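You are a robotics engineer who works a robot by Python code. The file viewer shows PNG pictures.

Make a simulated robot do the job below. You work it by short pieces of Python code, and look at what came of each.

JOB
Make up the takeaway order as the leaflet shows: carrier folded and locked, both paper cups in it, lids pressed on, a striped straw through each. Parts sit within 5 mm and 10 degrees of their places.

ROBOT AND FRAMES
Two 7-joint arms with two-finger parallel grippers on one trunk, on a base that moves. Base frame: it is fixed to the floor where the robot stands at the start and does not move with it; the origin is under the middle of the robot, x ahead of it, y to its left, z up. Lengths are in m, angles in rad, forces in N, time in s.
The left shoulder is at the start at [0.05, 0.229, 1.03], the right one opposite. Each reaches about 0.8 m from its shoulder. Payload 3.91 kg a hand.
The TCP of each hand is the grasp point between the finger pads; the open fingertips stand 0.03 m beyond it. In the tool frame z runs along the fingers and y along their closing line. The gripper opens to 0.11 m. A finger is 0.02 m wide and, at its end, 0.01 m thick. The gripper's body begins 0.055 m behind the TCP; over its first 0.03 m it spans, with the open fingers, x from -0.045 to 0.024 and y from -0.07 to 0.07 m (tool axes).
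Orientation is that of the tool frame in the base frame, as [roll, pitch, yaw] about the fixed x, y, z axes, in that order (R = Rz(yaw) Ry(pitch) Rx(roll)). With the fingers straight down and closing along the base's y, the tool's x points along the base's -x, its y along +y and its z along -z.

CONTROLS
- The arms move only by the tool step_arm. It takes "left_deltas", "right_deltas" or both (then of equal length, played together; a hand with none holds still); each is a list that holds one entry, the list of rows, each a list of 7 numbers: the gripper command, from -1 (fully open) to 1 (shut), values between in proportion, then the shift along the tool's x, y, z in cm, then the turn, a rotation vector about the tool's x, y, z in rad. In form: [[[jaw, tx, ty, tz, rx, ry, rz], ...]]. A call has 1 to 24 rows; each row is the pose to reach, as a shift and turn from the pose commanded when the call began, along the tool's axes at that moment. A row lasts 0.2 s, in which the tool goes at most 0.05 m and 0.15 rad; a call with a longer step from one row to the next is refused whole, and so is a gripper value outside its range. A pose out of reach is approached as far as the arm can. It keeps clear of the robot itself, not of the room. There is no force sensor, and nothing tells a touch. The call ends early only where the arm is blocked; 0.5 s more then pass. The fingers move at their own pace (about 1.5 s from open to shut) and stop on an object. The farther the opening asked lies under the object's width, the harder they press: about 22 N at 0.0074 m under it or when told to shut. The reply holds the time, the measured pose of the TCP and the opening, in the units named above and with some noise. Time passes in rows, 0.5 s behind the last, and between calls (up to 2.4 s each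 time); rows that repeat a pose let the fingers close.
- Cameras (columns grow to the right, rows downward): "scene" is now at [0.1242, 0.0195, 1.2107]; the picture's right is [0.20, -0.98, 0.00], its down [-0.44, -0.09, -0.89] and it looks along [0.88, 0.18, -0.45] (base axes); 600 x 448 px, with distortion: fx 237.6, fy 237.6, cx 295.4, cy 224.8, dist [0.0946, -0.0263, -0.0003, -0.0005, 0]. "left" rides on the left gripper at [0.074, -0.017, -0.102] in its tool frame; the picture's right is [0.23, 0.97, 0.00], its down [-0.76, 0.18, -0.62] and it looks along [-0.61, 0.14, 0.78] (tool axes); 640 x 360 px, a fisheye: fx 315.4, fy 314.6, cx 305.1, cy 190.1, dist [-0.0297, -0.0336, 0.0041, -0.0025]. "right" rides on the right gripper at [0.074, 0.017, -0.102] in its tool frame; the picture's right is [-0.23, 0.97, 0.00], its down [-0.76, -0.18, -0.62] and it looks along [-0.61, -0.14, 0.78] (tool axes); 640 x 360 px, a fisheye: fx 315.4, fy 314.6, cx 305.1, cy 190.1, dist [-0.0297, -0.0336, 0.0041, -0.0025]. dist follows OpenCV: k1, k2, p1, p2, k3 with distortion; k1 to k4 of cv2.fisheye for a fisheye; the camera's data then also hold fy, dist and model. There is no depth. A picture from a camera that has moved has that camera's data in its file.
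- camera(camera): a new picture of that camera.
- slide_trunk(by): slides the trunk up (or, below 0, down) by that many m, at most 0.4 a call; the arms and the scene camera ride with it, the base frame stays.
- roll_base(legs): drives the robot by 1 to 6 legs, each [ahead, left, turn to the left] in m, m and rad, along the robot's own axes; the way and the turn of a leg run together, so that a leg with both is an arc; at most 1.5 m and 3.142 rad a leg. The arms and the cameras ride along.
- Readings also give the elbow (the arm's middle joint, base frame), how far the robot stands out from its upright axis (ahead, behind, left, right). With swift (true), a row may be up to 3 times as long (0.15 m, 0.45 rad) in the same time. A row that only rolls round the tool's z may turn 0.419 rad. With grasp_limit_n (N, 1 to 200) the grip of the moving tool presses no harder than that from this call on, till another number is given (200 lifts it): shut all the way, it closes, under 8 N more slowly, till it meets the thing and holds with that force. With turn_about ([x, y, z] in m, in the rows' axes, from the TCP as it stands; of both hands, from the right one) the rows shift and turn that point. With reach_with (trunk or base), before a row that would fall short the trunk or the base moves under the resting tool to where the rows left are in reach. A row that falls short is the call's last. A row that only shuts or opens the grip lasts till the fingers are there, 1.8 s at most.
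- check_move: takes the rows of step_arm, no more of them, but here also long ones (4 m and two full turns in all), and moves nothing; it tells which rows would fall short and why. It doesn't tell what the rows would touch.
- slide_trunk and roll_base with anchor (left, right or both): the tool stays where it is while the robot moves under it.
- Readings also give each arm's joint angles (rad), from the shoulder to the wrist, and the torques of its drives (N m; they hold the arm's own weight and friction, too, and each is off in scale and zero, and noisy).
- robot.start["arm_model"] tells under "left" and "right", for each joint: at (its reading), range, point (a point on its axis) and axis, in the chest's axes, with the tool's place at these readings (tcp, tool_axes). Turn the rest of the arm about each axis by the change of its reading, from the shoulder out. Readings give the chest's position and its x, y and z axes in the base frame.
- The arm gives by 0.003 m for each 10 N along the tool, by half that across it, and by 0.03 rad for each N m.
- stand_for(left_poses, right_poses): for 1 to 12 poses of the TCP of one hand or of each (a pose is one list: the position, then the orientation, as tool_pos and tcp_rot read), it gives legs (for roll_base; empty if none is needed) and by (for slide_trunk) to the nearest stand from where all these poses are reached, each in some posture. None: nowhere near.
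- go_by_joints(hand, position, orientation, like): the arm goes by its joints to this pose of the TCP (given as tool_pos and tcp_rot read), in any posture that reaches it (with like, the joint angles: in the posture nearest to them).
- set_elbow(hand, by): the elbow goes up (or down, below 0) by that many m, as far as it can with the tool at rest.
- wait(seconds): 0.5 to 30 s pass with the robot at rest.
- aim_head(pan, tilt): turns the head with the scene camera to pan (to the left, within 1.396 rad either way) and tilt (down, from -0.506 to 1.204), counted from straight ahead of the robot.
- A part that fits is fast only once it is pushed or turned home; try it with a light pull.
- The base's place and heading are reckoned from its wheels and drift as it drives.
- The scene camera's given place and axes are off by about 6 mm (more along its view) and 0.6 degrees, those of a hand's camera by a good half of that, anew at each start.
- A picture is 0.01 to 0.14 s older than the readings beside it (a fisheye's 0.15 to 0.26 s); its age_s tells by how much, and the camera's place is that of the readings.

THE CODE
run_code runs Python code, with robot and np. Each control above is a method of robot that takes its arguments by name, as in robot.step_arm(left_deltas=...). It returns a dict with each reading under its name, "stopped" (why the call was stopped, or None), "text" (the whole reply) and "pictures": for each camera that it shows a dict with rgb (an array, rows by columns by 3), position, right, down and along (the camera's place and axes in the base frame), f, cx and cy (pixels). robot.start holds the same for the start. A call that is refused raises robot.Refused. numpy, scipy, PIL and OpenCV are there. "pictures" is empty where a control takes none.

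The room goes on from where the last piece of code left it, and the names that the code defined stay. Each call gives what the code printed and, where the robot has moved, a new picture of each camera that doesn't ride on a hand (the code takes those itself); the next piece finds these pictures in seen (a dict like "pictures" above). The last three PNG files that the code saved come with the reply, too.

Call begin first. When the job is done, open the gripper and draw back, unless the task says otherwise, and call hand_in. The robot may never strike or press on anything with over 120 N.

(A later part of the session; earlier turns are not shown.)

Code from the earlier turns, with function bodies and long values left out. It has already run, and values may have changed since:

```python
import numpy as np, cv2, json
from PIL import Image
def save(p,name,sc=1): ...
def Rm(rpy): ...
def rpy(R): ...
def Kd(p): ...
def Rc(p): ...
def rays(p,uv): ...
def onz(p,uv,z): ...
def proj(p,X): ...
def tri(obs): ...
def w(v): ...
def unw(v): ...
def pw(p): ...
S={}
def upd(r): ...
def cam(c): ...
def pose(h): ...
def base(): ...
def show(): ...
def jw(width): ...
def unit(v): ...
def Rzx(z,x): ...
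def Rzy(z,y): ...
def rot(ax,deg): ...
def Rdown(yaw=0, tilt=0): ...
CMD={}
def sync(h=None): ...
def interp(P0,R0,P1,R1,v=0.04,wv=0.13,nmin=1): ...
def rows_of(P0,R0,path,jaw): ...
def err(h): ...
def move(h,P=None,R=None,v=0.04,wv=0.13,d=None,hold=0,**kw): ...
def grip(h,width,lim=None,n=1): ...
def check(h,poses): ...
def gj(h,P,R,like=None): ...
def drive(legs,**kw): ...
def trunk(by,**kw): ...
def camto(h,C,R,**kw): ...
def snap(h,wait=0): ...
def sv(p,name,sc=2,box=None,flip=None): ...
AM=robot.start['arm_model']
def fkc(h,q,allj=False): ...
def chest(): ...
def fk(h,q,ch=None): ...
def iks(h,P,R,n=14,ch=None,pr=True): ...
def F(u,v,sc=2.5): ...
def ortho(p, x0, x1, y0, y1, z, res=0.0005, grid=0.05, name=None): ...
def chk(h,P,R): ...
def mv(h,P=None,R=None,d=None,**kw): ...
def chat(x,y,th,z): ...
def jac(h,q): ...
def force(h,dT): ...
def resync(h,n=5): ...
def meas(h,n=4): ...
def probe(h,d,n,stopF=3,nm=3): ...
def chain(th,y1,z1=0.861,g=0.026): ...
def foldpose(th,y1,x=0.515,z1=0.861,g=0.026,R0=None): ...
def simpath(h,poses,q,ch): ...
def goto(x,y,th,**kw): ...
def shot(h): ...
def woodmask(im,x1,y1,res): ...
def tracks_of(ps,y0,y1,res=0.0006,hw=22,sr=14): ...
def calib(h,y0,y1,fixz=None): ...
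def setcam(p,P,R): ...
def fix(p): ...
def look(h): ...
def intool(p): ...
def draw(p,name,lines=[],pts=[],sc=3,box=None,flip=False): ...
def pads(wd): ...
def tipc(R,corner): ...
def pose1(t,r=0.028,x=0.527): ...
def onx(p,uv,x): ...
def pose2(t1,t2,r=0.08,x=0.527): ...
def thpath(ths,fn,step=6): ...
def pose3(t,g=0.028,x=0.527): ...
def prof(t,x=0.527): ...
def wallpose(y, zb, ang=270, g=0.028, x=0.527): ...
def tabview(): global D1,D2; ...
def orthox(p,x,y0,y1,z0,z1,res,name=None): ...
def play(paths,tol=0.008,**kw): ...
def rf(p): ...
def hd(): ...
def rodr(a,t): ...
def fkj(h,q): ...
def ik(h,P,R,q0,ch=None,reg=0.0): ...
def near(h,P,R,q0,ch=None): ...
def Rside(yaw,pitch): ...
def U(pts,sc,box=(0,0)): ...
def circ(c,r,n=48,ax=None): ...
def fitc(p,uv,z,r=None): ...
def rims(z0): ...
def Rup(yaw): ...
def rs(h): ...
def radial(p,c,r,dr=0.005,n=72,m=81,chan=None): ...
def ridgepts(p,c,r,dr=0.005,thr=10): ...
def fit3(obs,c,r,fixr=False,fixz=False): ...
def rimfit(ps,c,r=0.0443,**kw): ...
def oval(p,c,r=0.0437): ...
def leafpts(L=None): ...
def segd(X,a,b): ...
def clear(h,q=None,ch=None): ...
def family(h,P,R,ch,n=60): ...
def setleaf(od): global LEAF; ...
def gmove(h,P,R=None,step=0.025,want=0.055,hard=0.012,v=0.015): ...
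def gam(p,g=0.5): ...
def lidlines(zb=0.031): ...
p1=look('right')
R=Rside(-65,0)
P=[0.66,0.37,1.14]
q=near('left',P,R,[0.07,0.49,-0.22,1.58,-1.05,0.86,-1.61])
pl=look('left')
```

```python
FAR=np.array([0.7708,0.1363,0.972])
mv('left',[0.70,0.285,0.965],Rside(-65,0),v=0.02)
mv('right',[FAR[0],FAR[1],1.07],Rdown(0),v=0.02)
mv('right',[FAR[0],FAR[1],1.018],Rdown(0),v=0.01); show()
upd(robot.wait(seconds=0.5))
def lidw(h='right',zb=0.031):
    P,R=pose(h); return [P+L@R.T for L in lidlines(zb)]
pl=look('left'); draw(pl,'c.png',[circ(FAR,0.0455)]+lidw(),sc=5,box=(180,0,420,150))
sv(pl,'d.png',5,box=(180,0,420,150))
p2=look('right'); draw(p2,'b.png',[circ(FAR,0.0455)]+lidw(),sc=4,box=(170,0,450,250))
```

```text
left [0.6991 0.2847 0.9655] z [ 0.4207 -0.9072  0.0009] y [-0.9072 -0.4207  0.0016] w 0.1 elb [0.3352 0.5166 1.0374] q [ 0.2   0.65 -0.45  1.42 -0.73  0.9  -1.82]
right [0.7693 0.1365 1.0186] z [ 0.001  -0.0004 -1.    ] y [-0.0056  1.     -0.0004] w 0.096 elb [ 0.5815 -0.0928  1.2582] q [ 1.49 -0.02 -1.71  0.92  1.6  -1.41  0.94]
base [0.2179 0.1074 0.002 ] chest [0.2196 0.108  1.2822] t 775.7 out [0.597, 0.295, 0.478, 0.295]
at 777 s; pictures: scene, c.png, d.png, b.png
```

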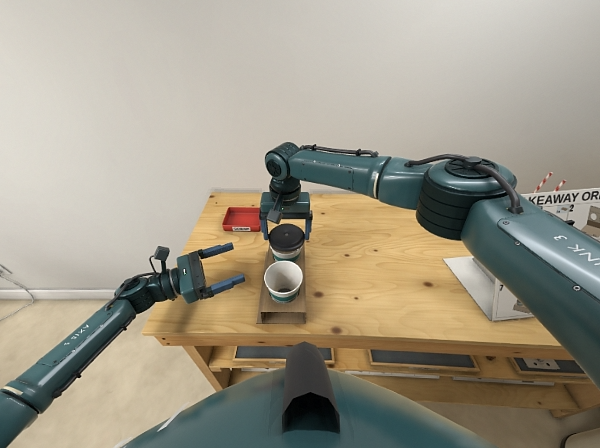

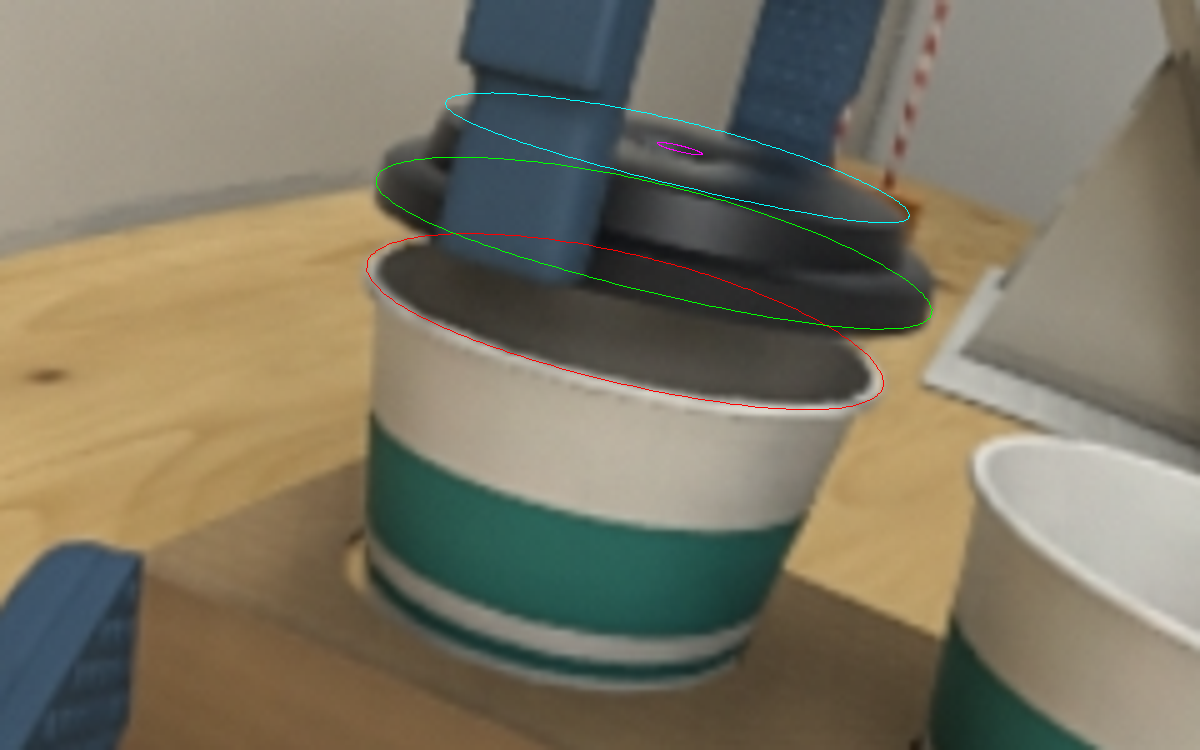

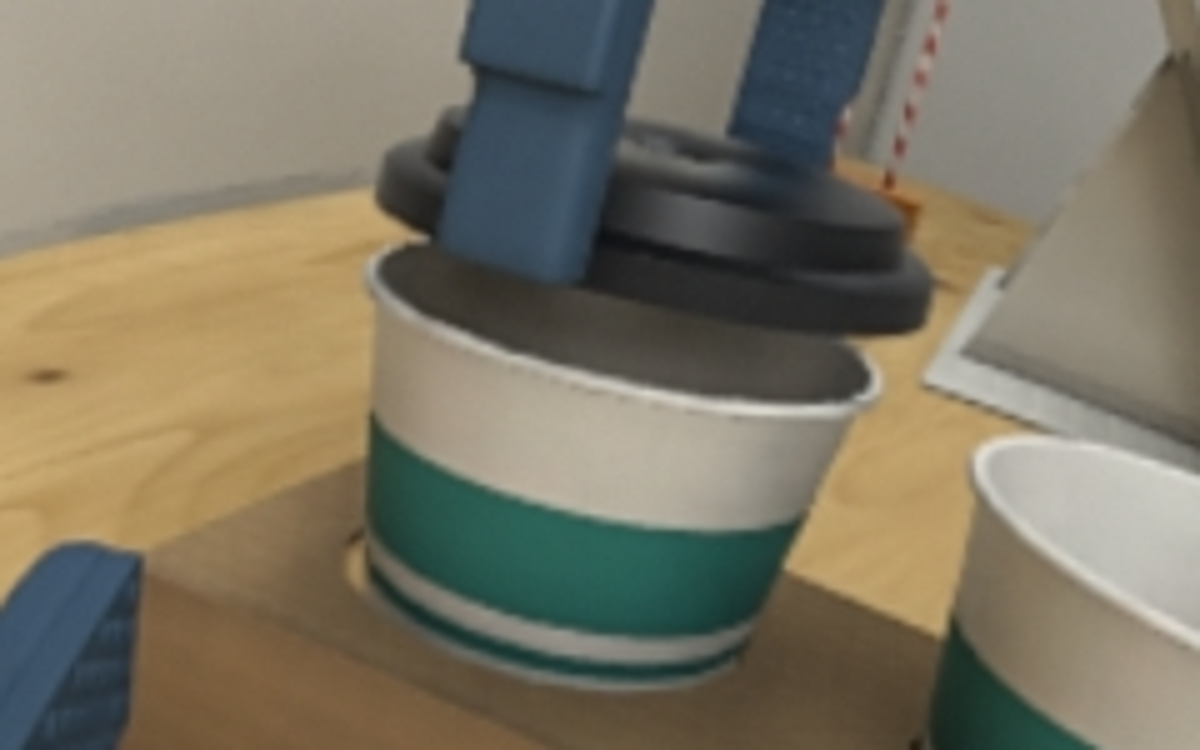

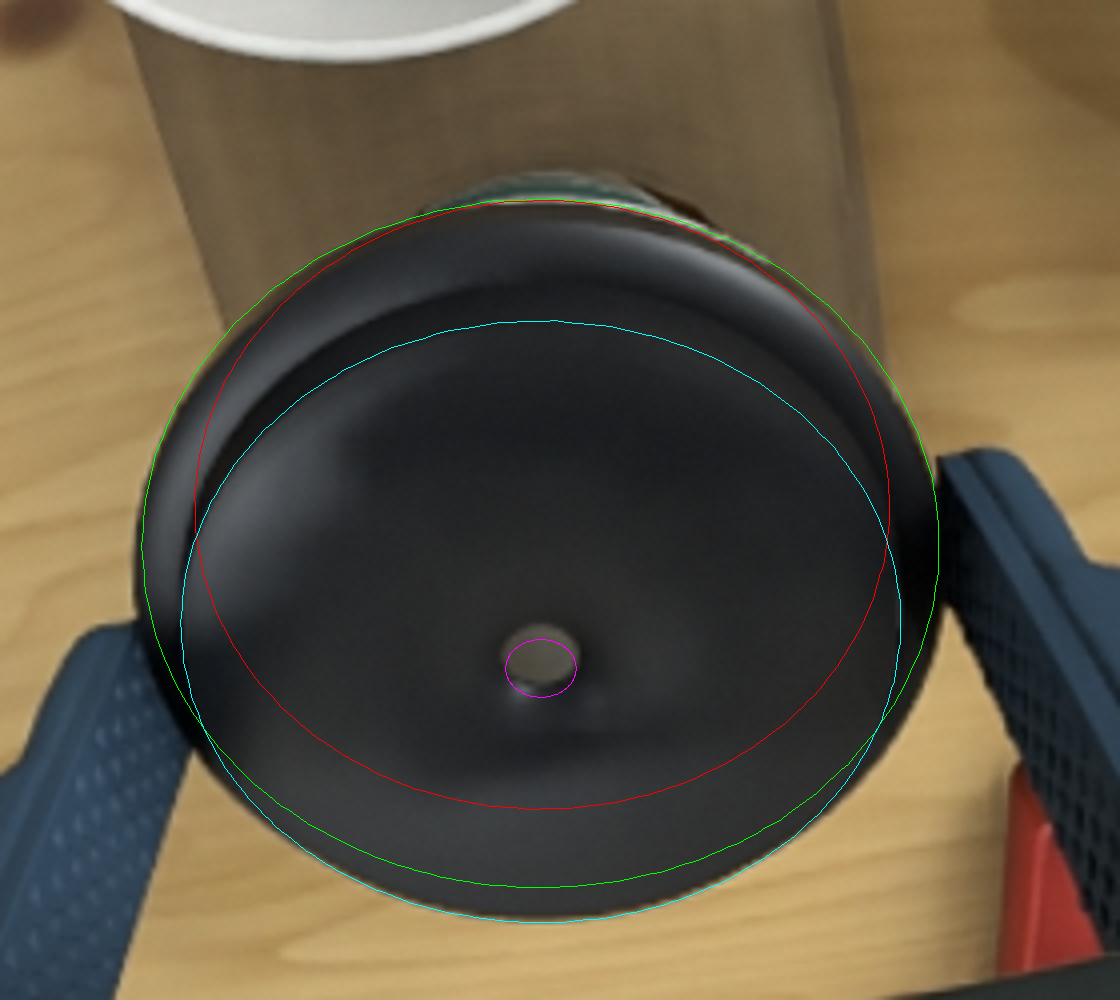

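```python
mv('right',[FAR[0]+0.0012,FAR[1],1.006],Rdown(0),v=0.005); 
upd(robot.wait(seconds=0.5)); show(); print(fk('right',S['right_joint angles'])[0])
pl=look('left'); draw(pl,'c.png',[circ(FAR-[0,0,0.001],0.0455)]+lidw(),sc=6,box=(230,10,400,130))
sv(pl,'d.png',6,box=(230,10,400,130))
p2=look('right'); draw(p2,'b.png',[circ(FAR,0.0455)]+lidw(),sc=4,box=(170,0,450,250))
```

```text
left [0.6991 0.2847 0.9655] z [ 0.4234 -0.9059  0.0028] y [-0.9059 -0.4234  0.0051] w 0.1 elb [0.3352 0.5166 1.0374] q [ 0.2   0.65 -0.45  1.42 -0.73  0.9  -1.82]
right [0.7714 0.1365 1.006 ] z [ 0.001  -0.0004 -1.    ] y [-0.0056  1.     -0.0004] w 0.096 elb [ 0.5779 -0.0909  1.2476] q [ 1.47 -0.03 -1.72  0.89  1.58 -1.39  0.93]
base [0.2179 0.1074 0.002 ] chest [0.2196 0.108  1.2822] t 778.7 out [0.598, 0.295, 0.478, 0.295]
[0.77   0.1372 1.0063]
at 780 s; pictures: scene, c.png, d.png, b.png
```

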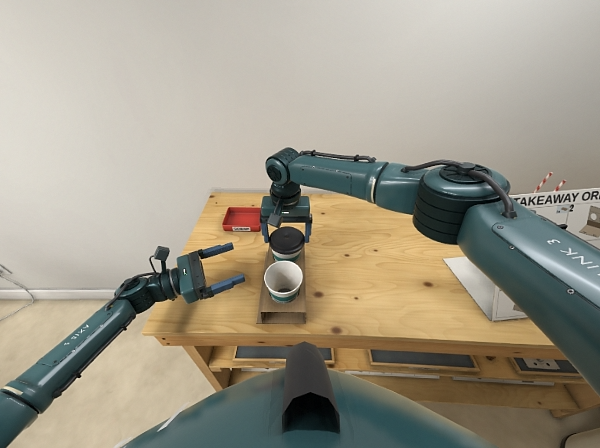

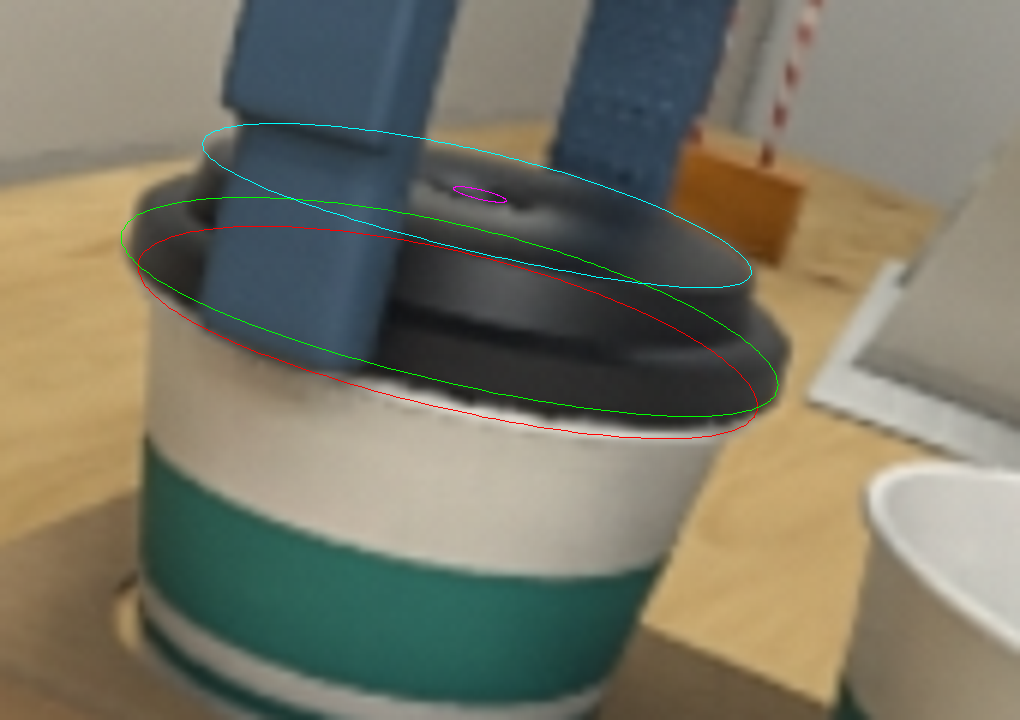

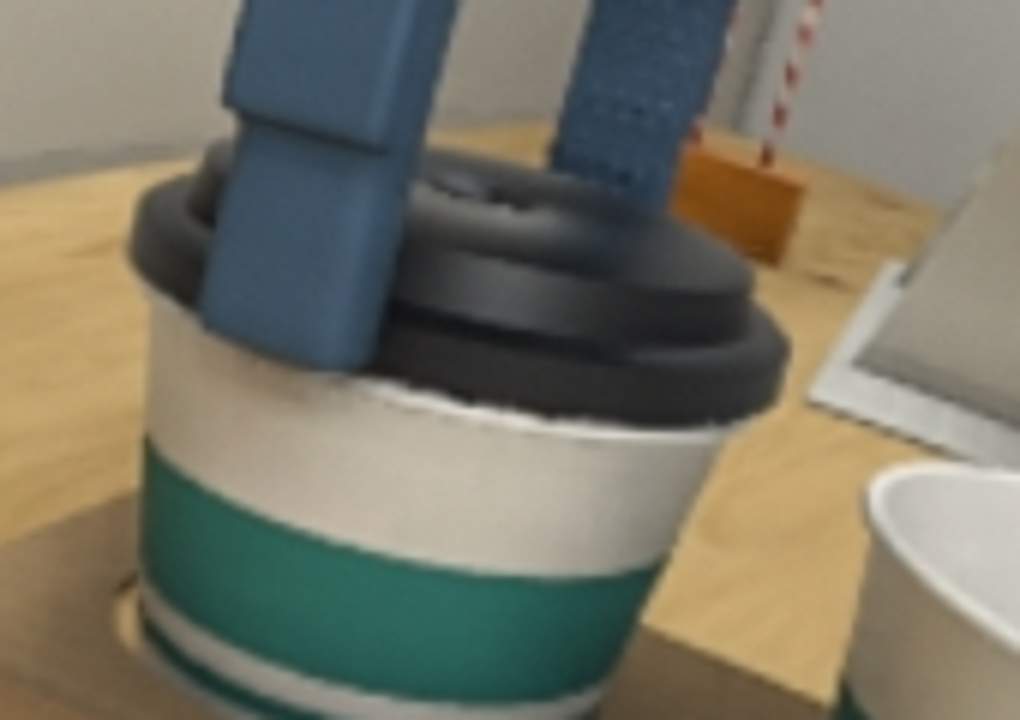

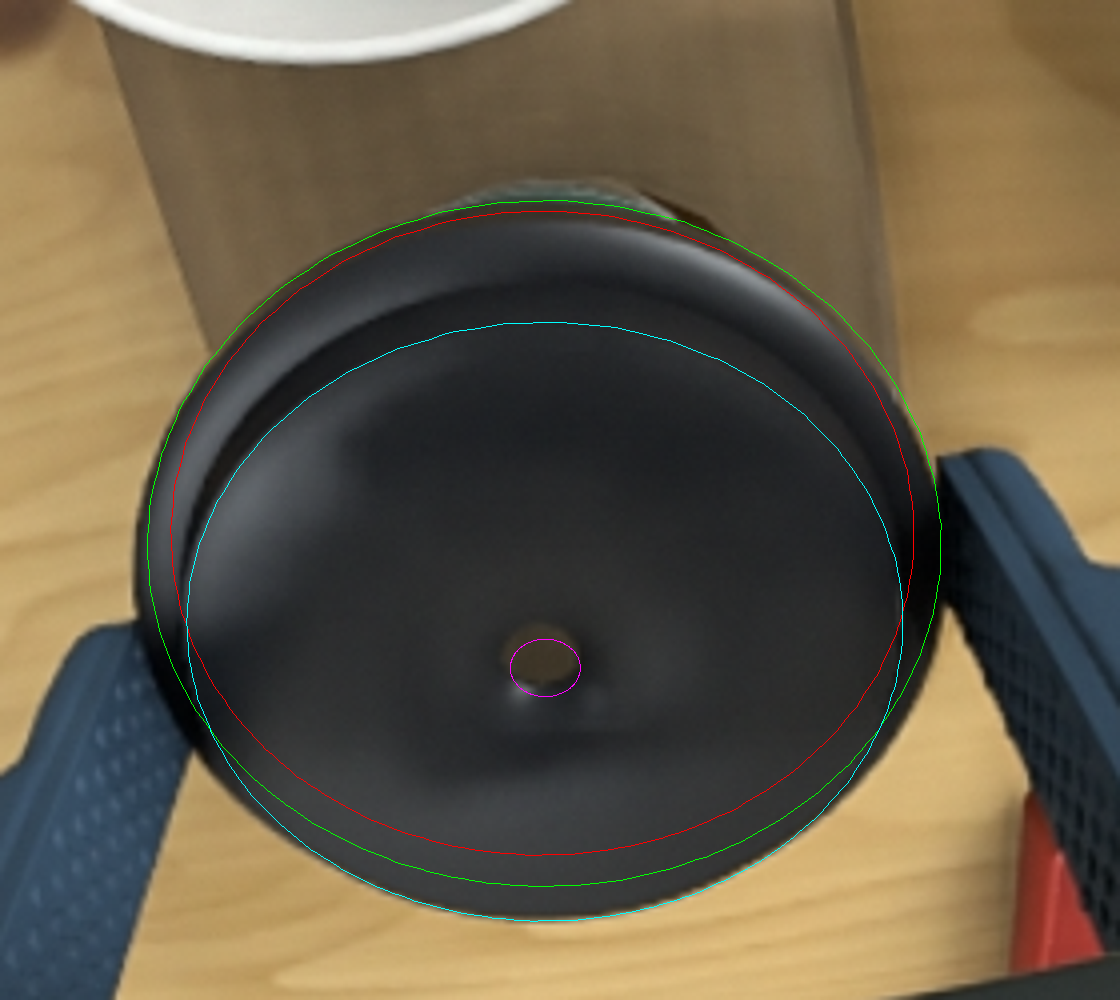

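```python
probe('right',[0,0,-0.0015],8,stopF=2.5)
pl=look('left'); sv(pl,'d.png',6,box=(230,10,400,130))
p2=look('right'); draw(p2,'b.png',lidw(),sc=4,box=(170,0,450,250)); print(S['right_gripper_width'])
```

```text
0 cmd [0.772  0.1363 1.0045] meas [0.7715 0.1369 1.0048] fk [0.7702 0.1361 1.0048] F [ 0.2 -0.2 -0.4]
1 cmd [0.772  0.1363 1.003 ] meas [0.7716 0.1363 1.0038] fk [0.7705 0.1361 1.0044] F [0.7 0.9 2.5]
2 cmd [0.772  0.1363 1.0015] meas [0.7705 0.1362 1.0042] fk [0.7702 0.1377 1.003 ] F [ 0.  -0.1  2.6]
0.0958
at 788 s; pictures: scene, d.png, b.png
```

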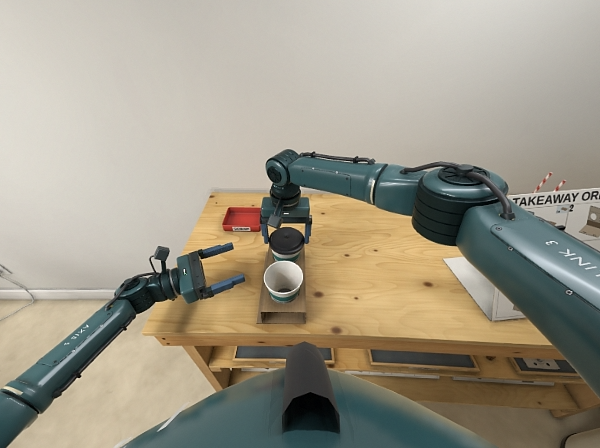

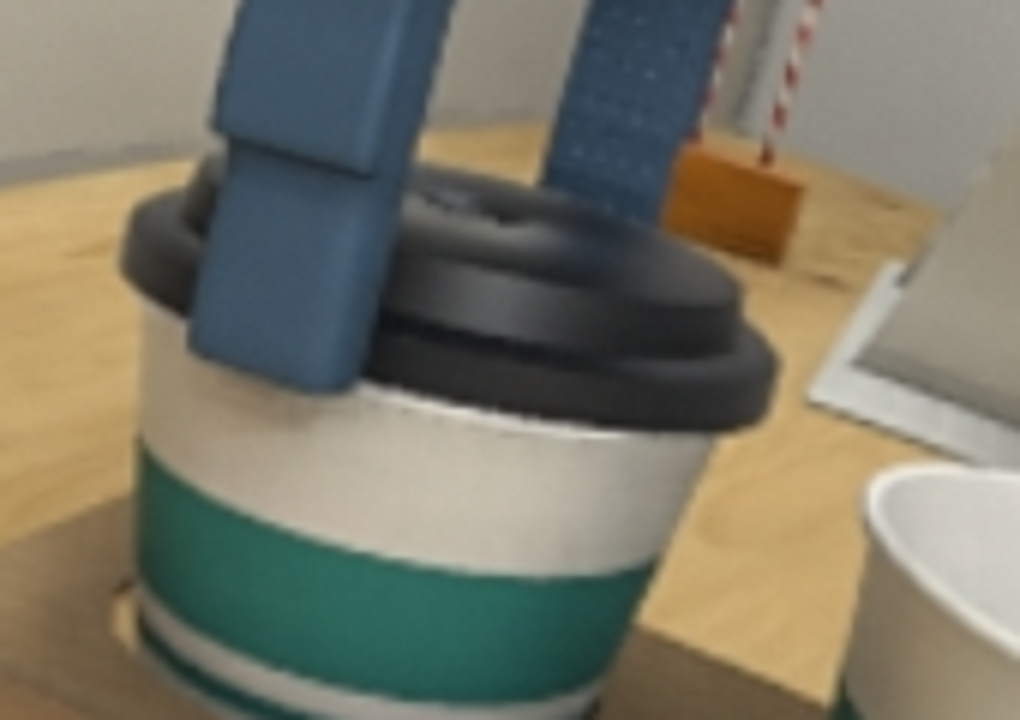

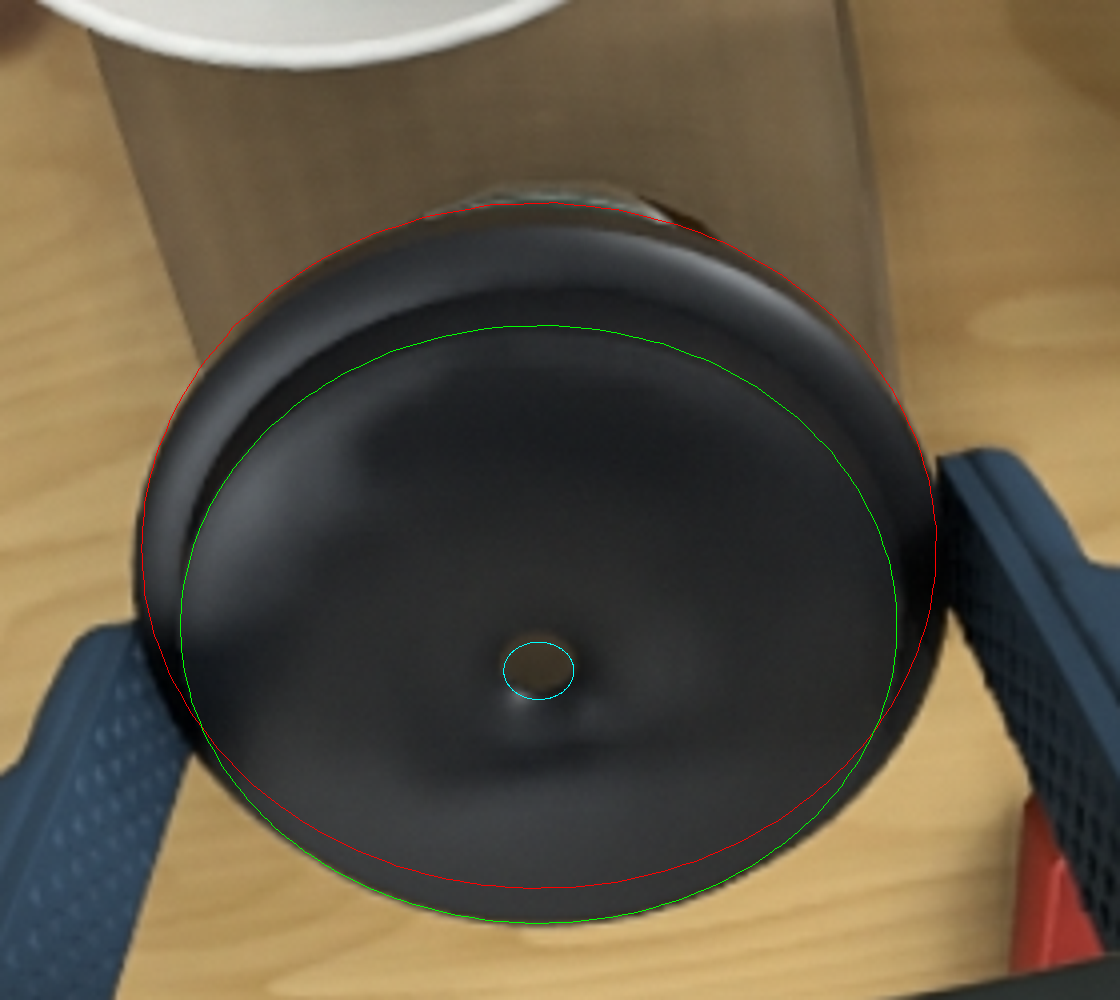

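```python
grip('right',0.108)
mv('right',d=[0,0,0.035],v=0.008)
upd(robot.wait(seconds=0.5))
def lidat(c,zb): return [L*[1,1,-1]+[c[0],c[1],zb] for L in lidlines(0.0)]
pl=look('left'); sv(pl,'d.png',6,box=(230,10,400,130)); PL0=pl
draw(pl,'c.png',lidat([0.7715,0.1363],0.972),sc=6,box=(230,10,400,130))
p2=look('right'); draw(p2,'b.png',lidat([0.7715,0.1363],0.972),sc=4,box=(170,0,450,250)); print(S['right_gripper_width'])
```

```text
right width 0.108
0.108
at 792 s; pictures: scene, d.png, c.png, b.png
```

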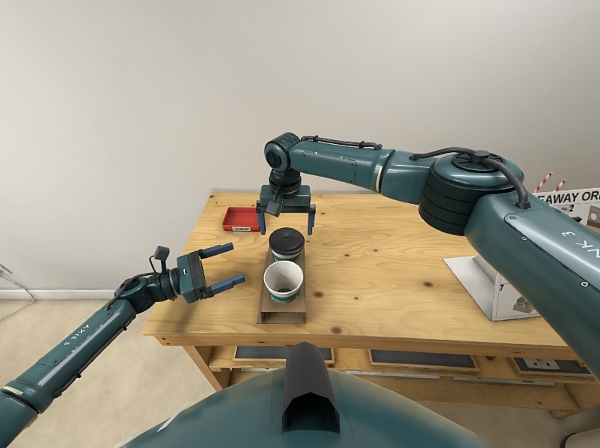

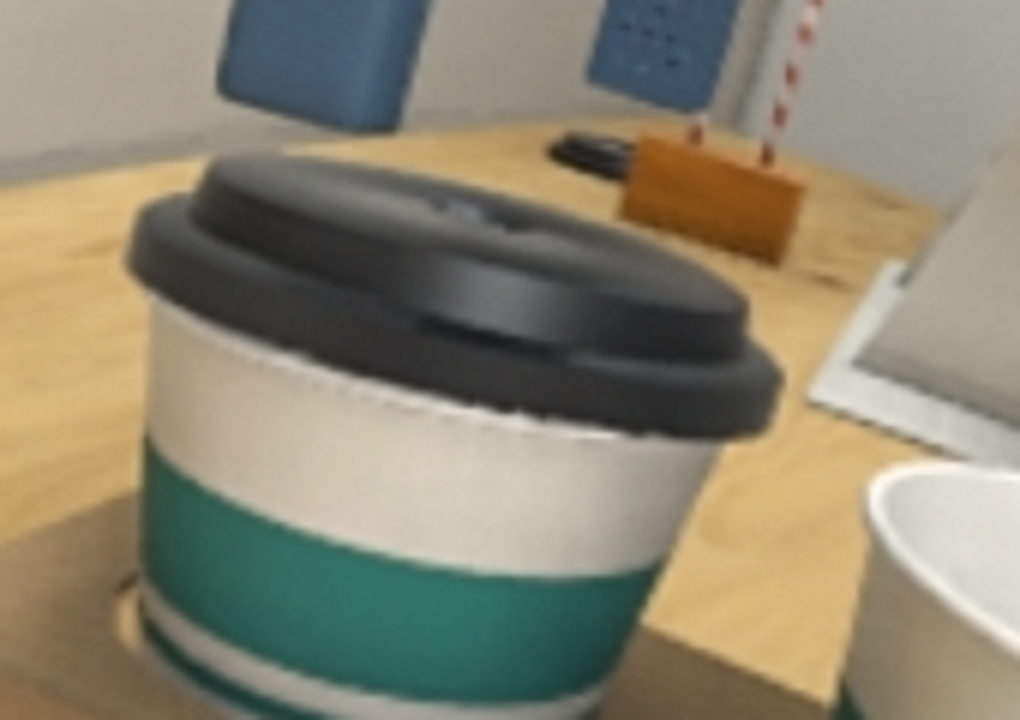

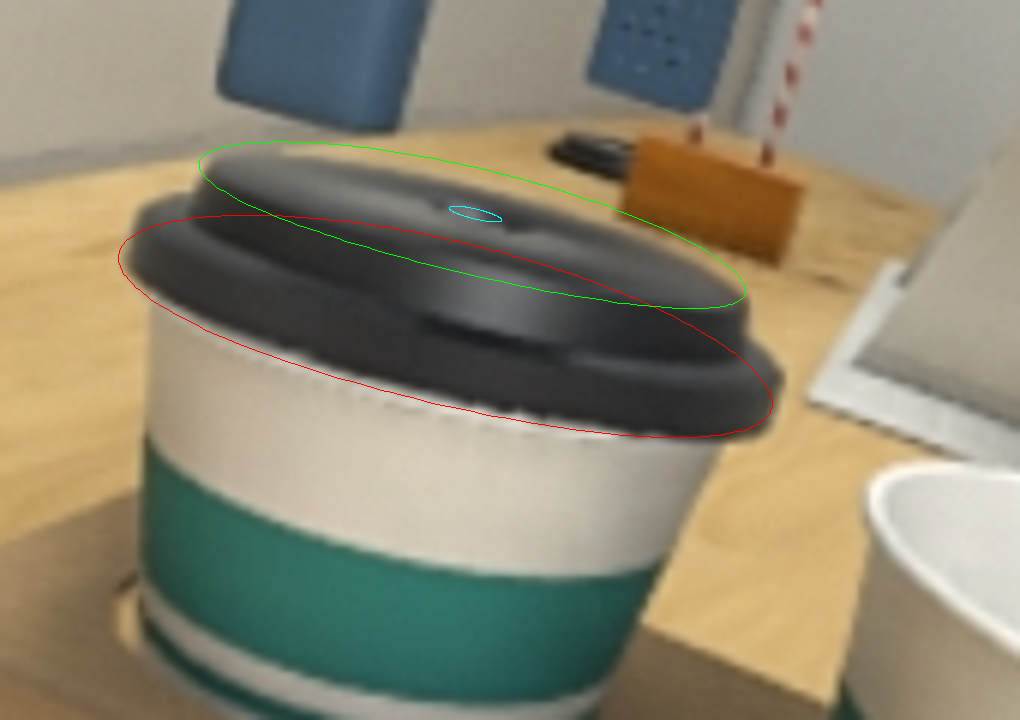

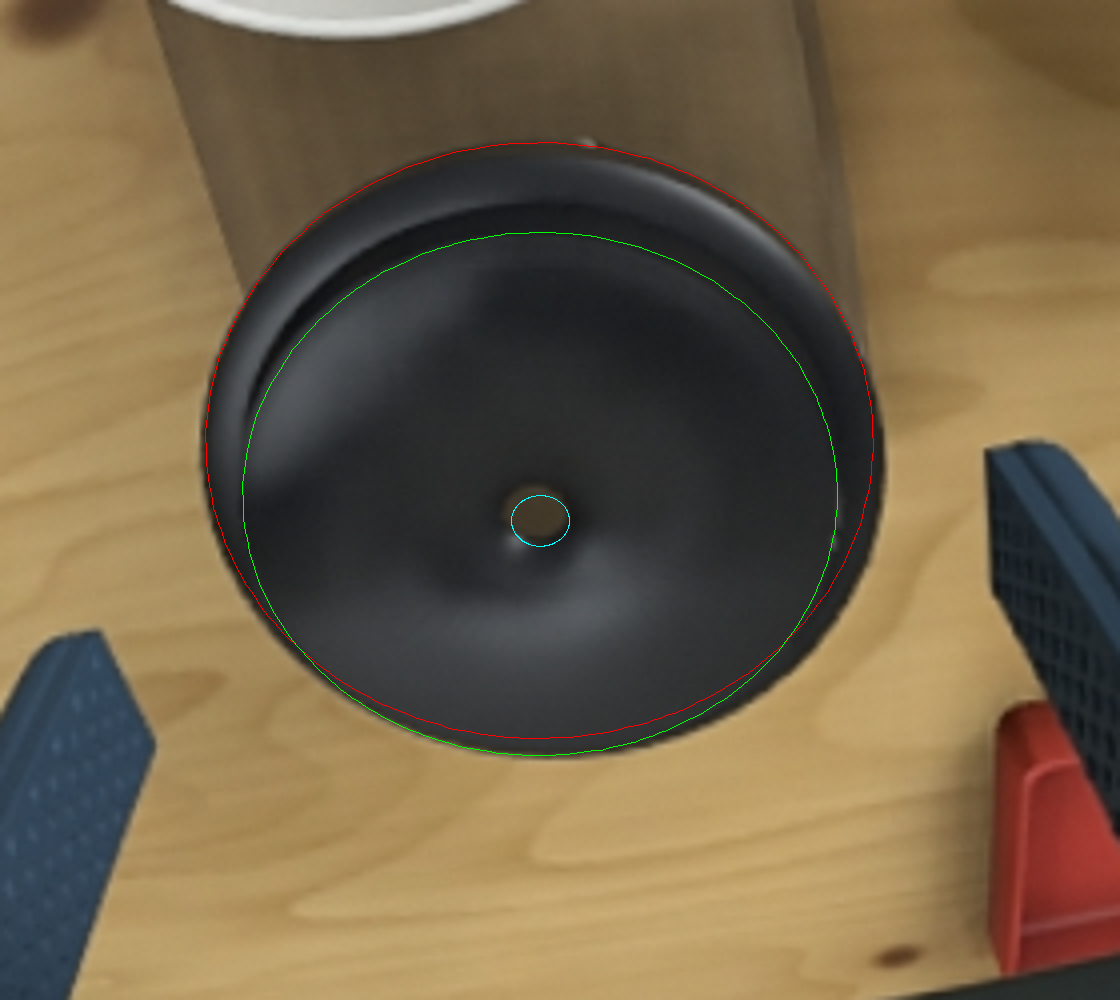

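```python
grip('right',0.056,lim=20)
mv('right',[0.7712,0.1368,1.021],Rdown(0),v=0.005)
upd(robot.wait(seconds=0.5))
def press(h,d,n,stopF,T0=None,nm=2,box=(230,10,400,130),every=1):
    if T0 is None: P,R,T0=meas(h,4)
    d=np.array(d,float); u=unit(d); ims=[]
    for i in range(n):
        if not move(h,d=d,tol=0.025): break
        P,R,T=meas(h,nm); Fv=force(h,T-T0)
        print(i,'cmd',CMD[h][0],'meas',P,'fk',fk(h,S[h+'_joint angles'])[0],'F',np.round(Fv,1),'chest %.4f'%S['chest position'][2])
        ims.append(look('left' if h=='right' else 'right'))
        if -Fv@u>stopF: break
    return T0,ims
def strip(ims,name,box,sc=3,cols=3):
    tiles=[np.array(Image.fromarray(p['rgb']).crop(box).resize(((box[2]-box[0])*sc,(box[3]-box[1])*sc),Image.BICUBIC)) for p in ims]
    while len(tiles)%cols: tiles.append(tiles[0]*0)
    Image.fromarray(np.vstack([np.hstack(tiles[i:i+cols]) for i in range(0,len(tiles),cols)])).save(name)
T0,ims=press('right',[0,0,-0.0015],8,8)
strip(ims,'c.png',(240,20,380,110))
sv(ims[-1],'d.png',6,box=(230,10,400,130))
```

```text
right width 0.0558
0 cmd [0.7712 0.1368 1.0195] meas [0.771  0.1368 1.0199] fk [0.7704 0.1371 1.0204] F [1.1 1.5 1.7] chest 1.2822
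1 cmd [0.7712 0.1368 1.018 ] meas [0.7711 0.1371 1.0197] fk [0.7715 0.1389 1.0194] F [0.3 1.  3.7] chest 1.2850
2 cmd [0.7712 0.1368 1.0165] meas [0.7717 0.1373 1.0194] fk [0.7721 0.1387 1.0195] F [0.3 1.2 6.7] chest 1.2850
3 cmd [0.7712 0.1368 1.015 ] meas [0.7704 0.1386 1.0204] fk [0.7712 0.1393 1.019 ] F [1.4 1.7 7.7] chest 1.2850
4 cmd [0.7712 0.1368 1.0135] meas [0.7709 0.1393 1.0203] fk [0.7717 0.1404 1.021 ] F [0.8 1.6 9.5] chest 1.2864
at 807 s; pictures: scene, c.png, d.png
```

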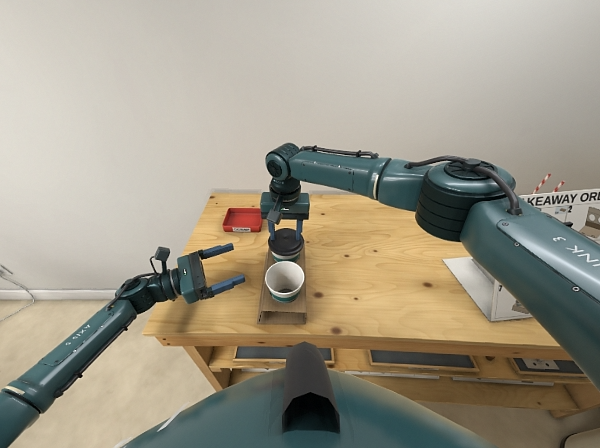

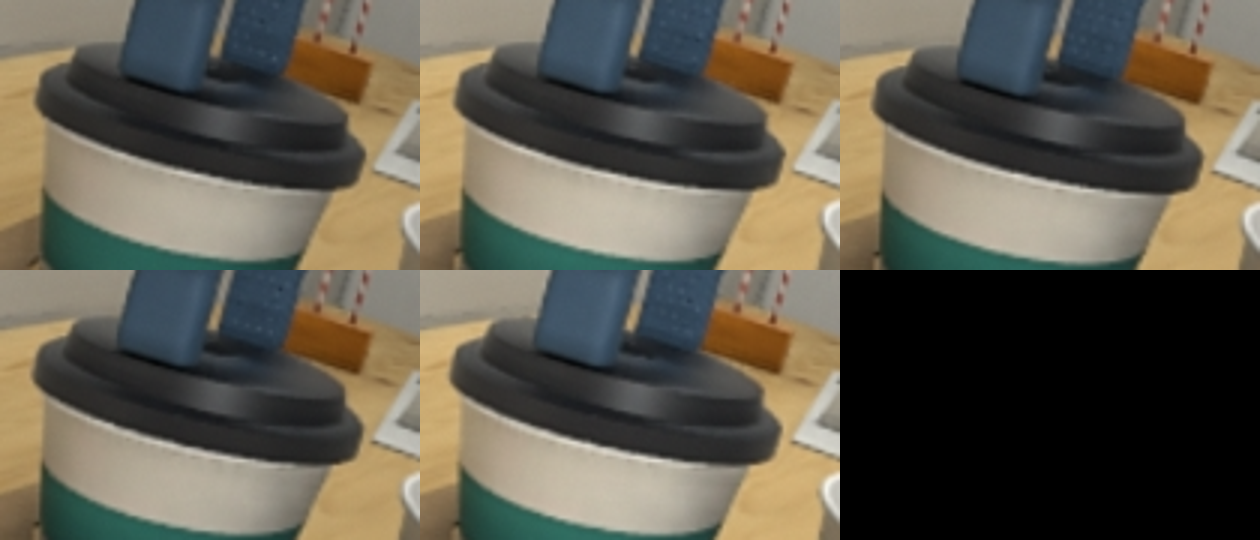

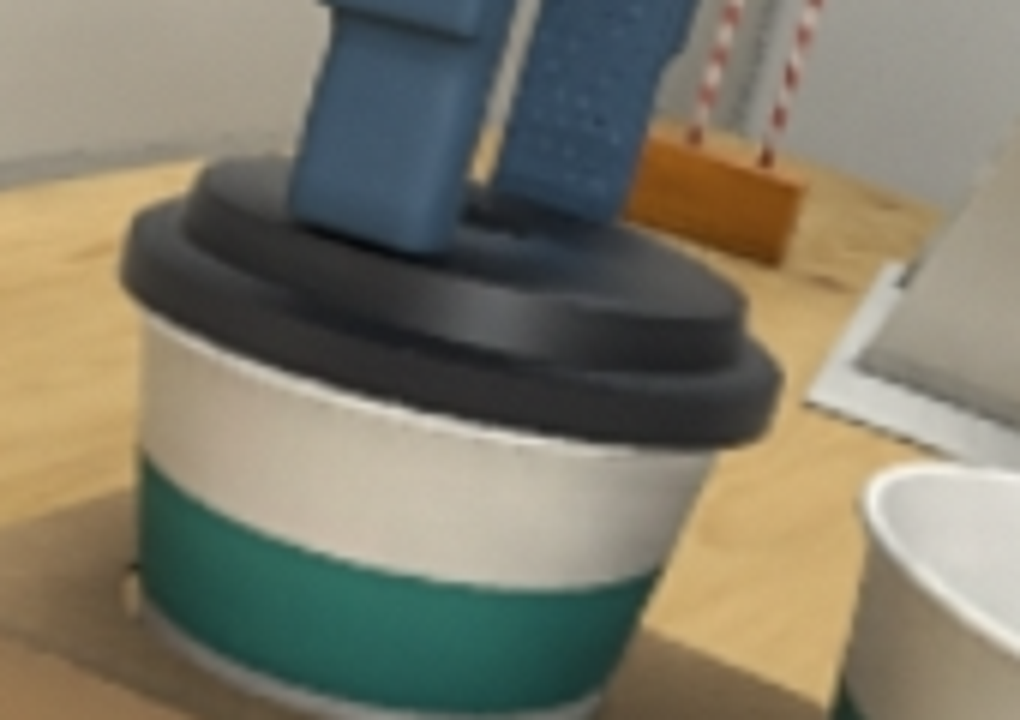

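```python
strip([PL0]+ims,'c.png',(180,40,460,260),sc=2,cols=2)
ps=cam('scene'); sv(ps,'a.png',6,box=(230,190,350,340))
p2=look('right'); sv(p2,'b.png',2)
```

```text
at 807 s; pictures: scene, c.png, a.png, b.png
```

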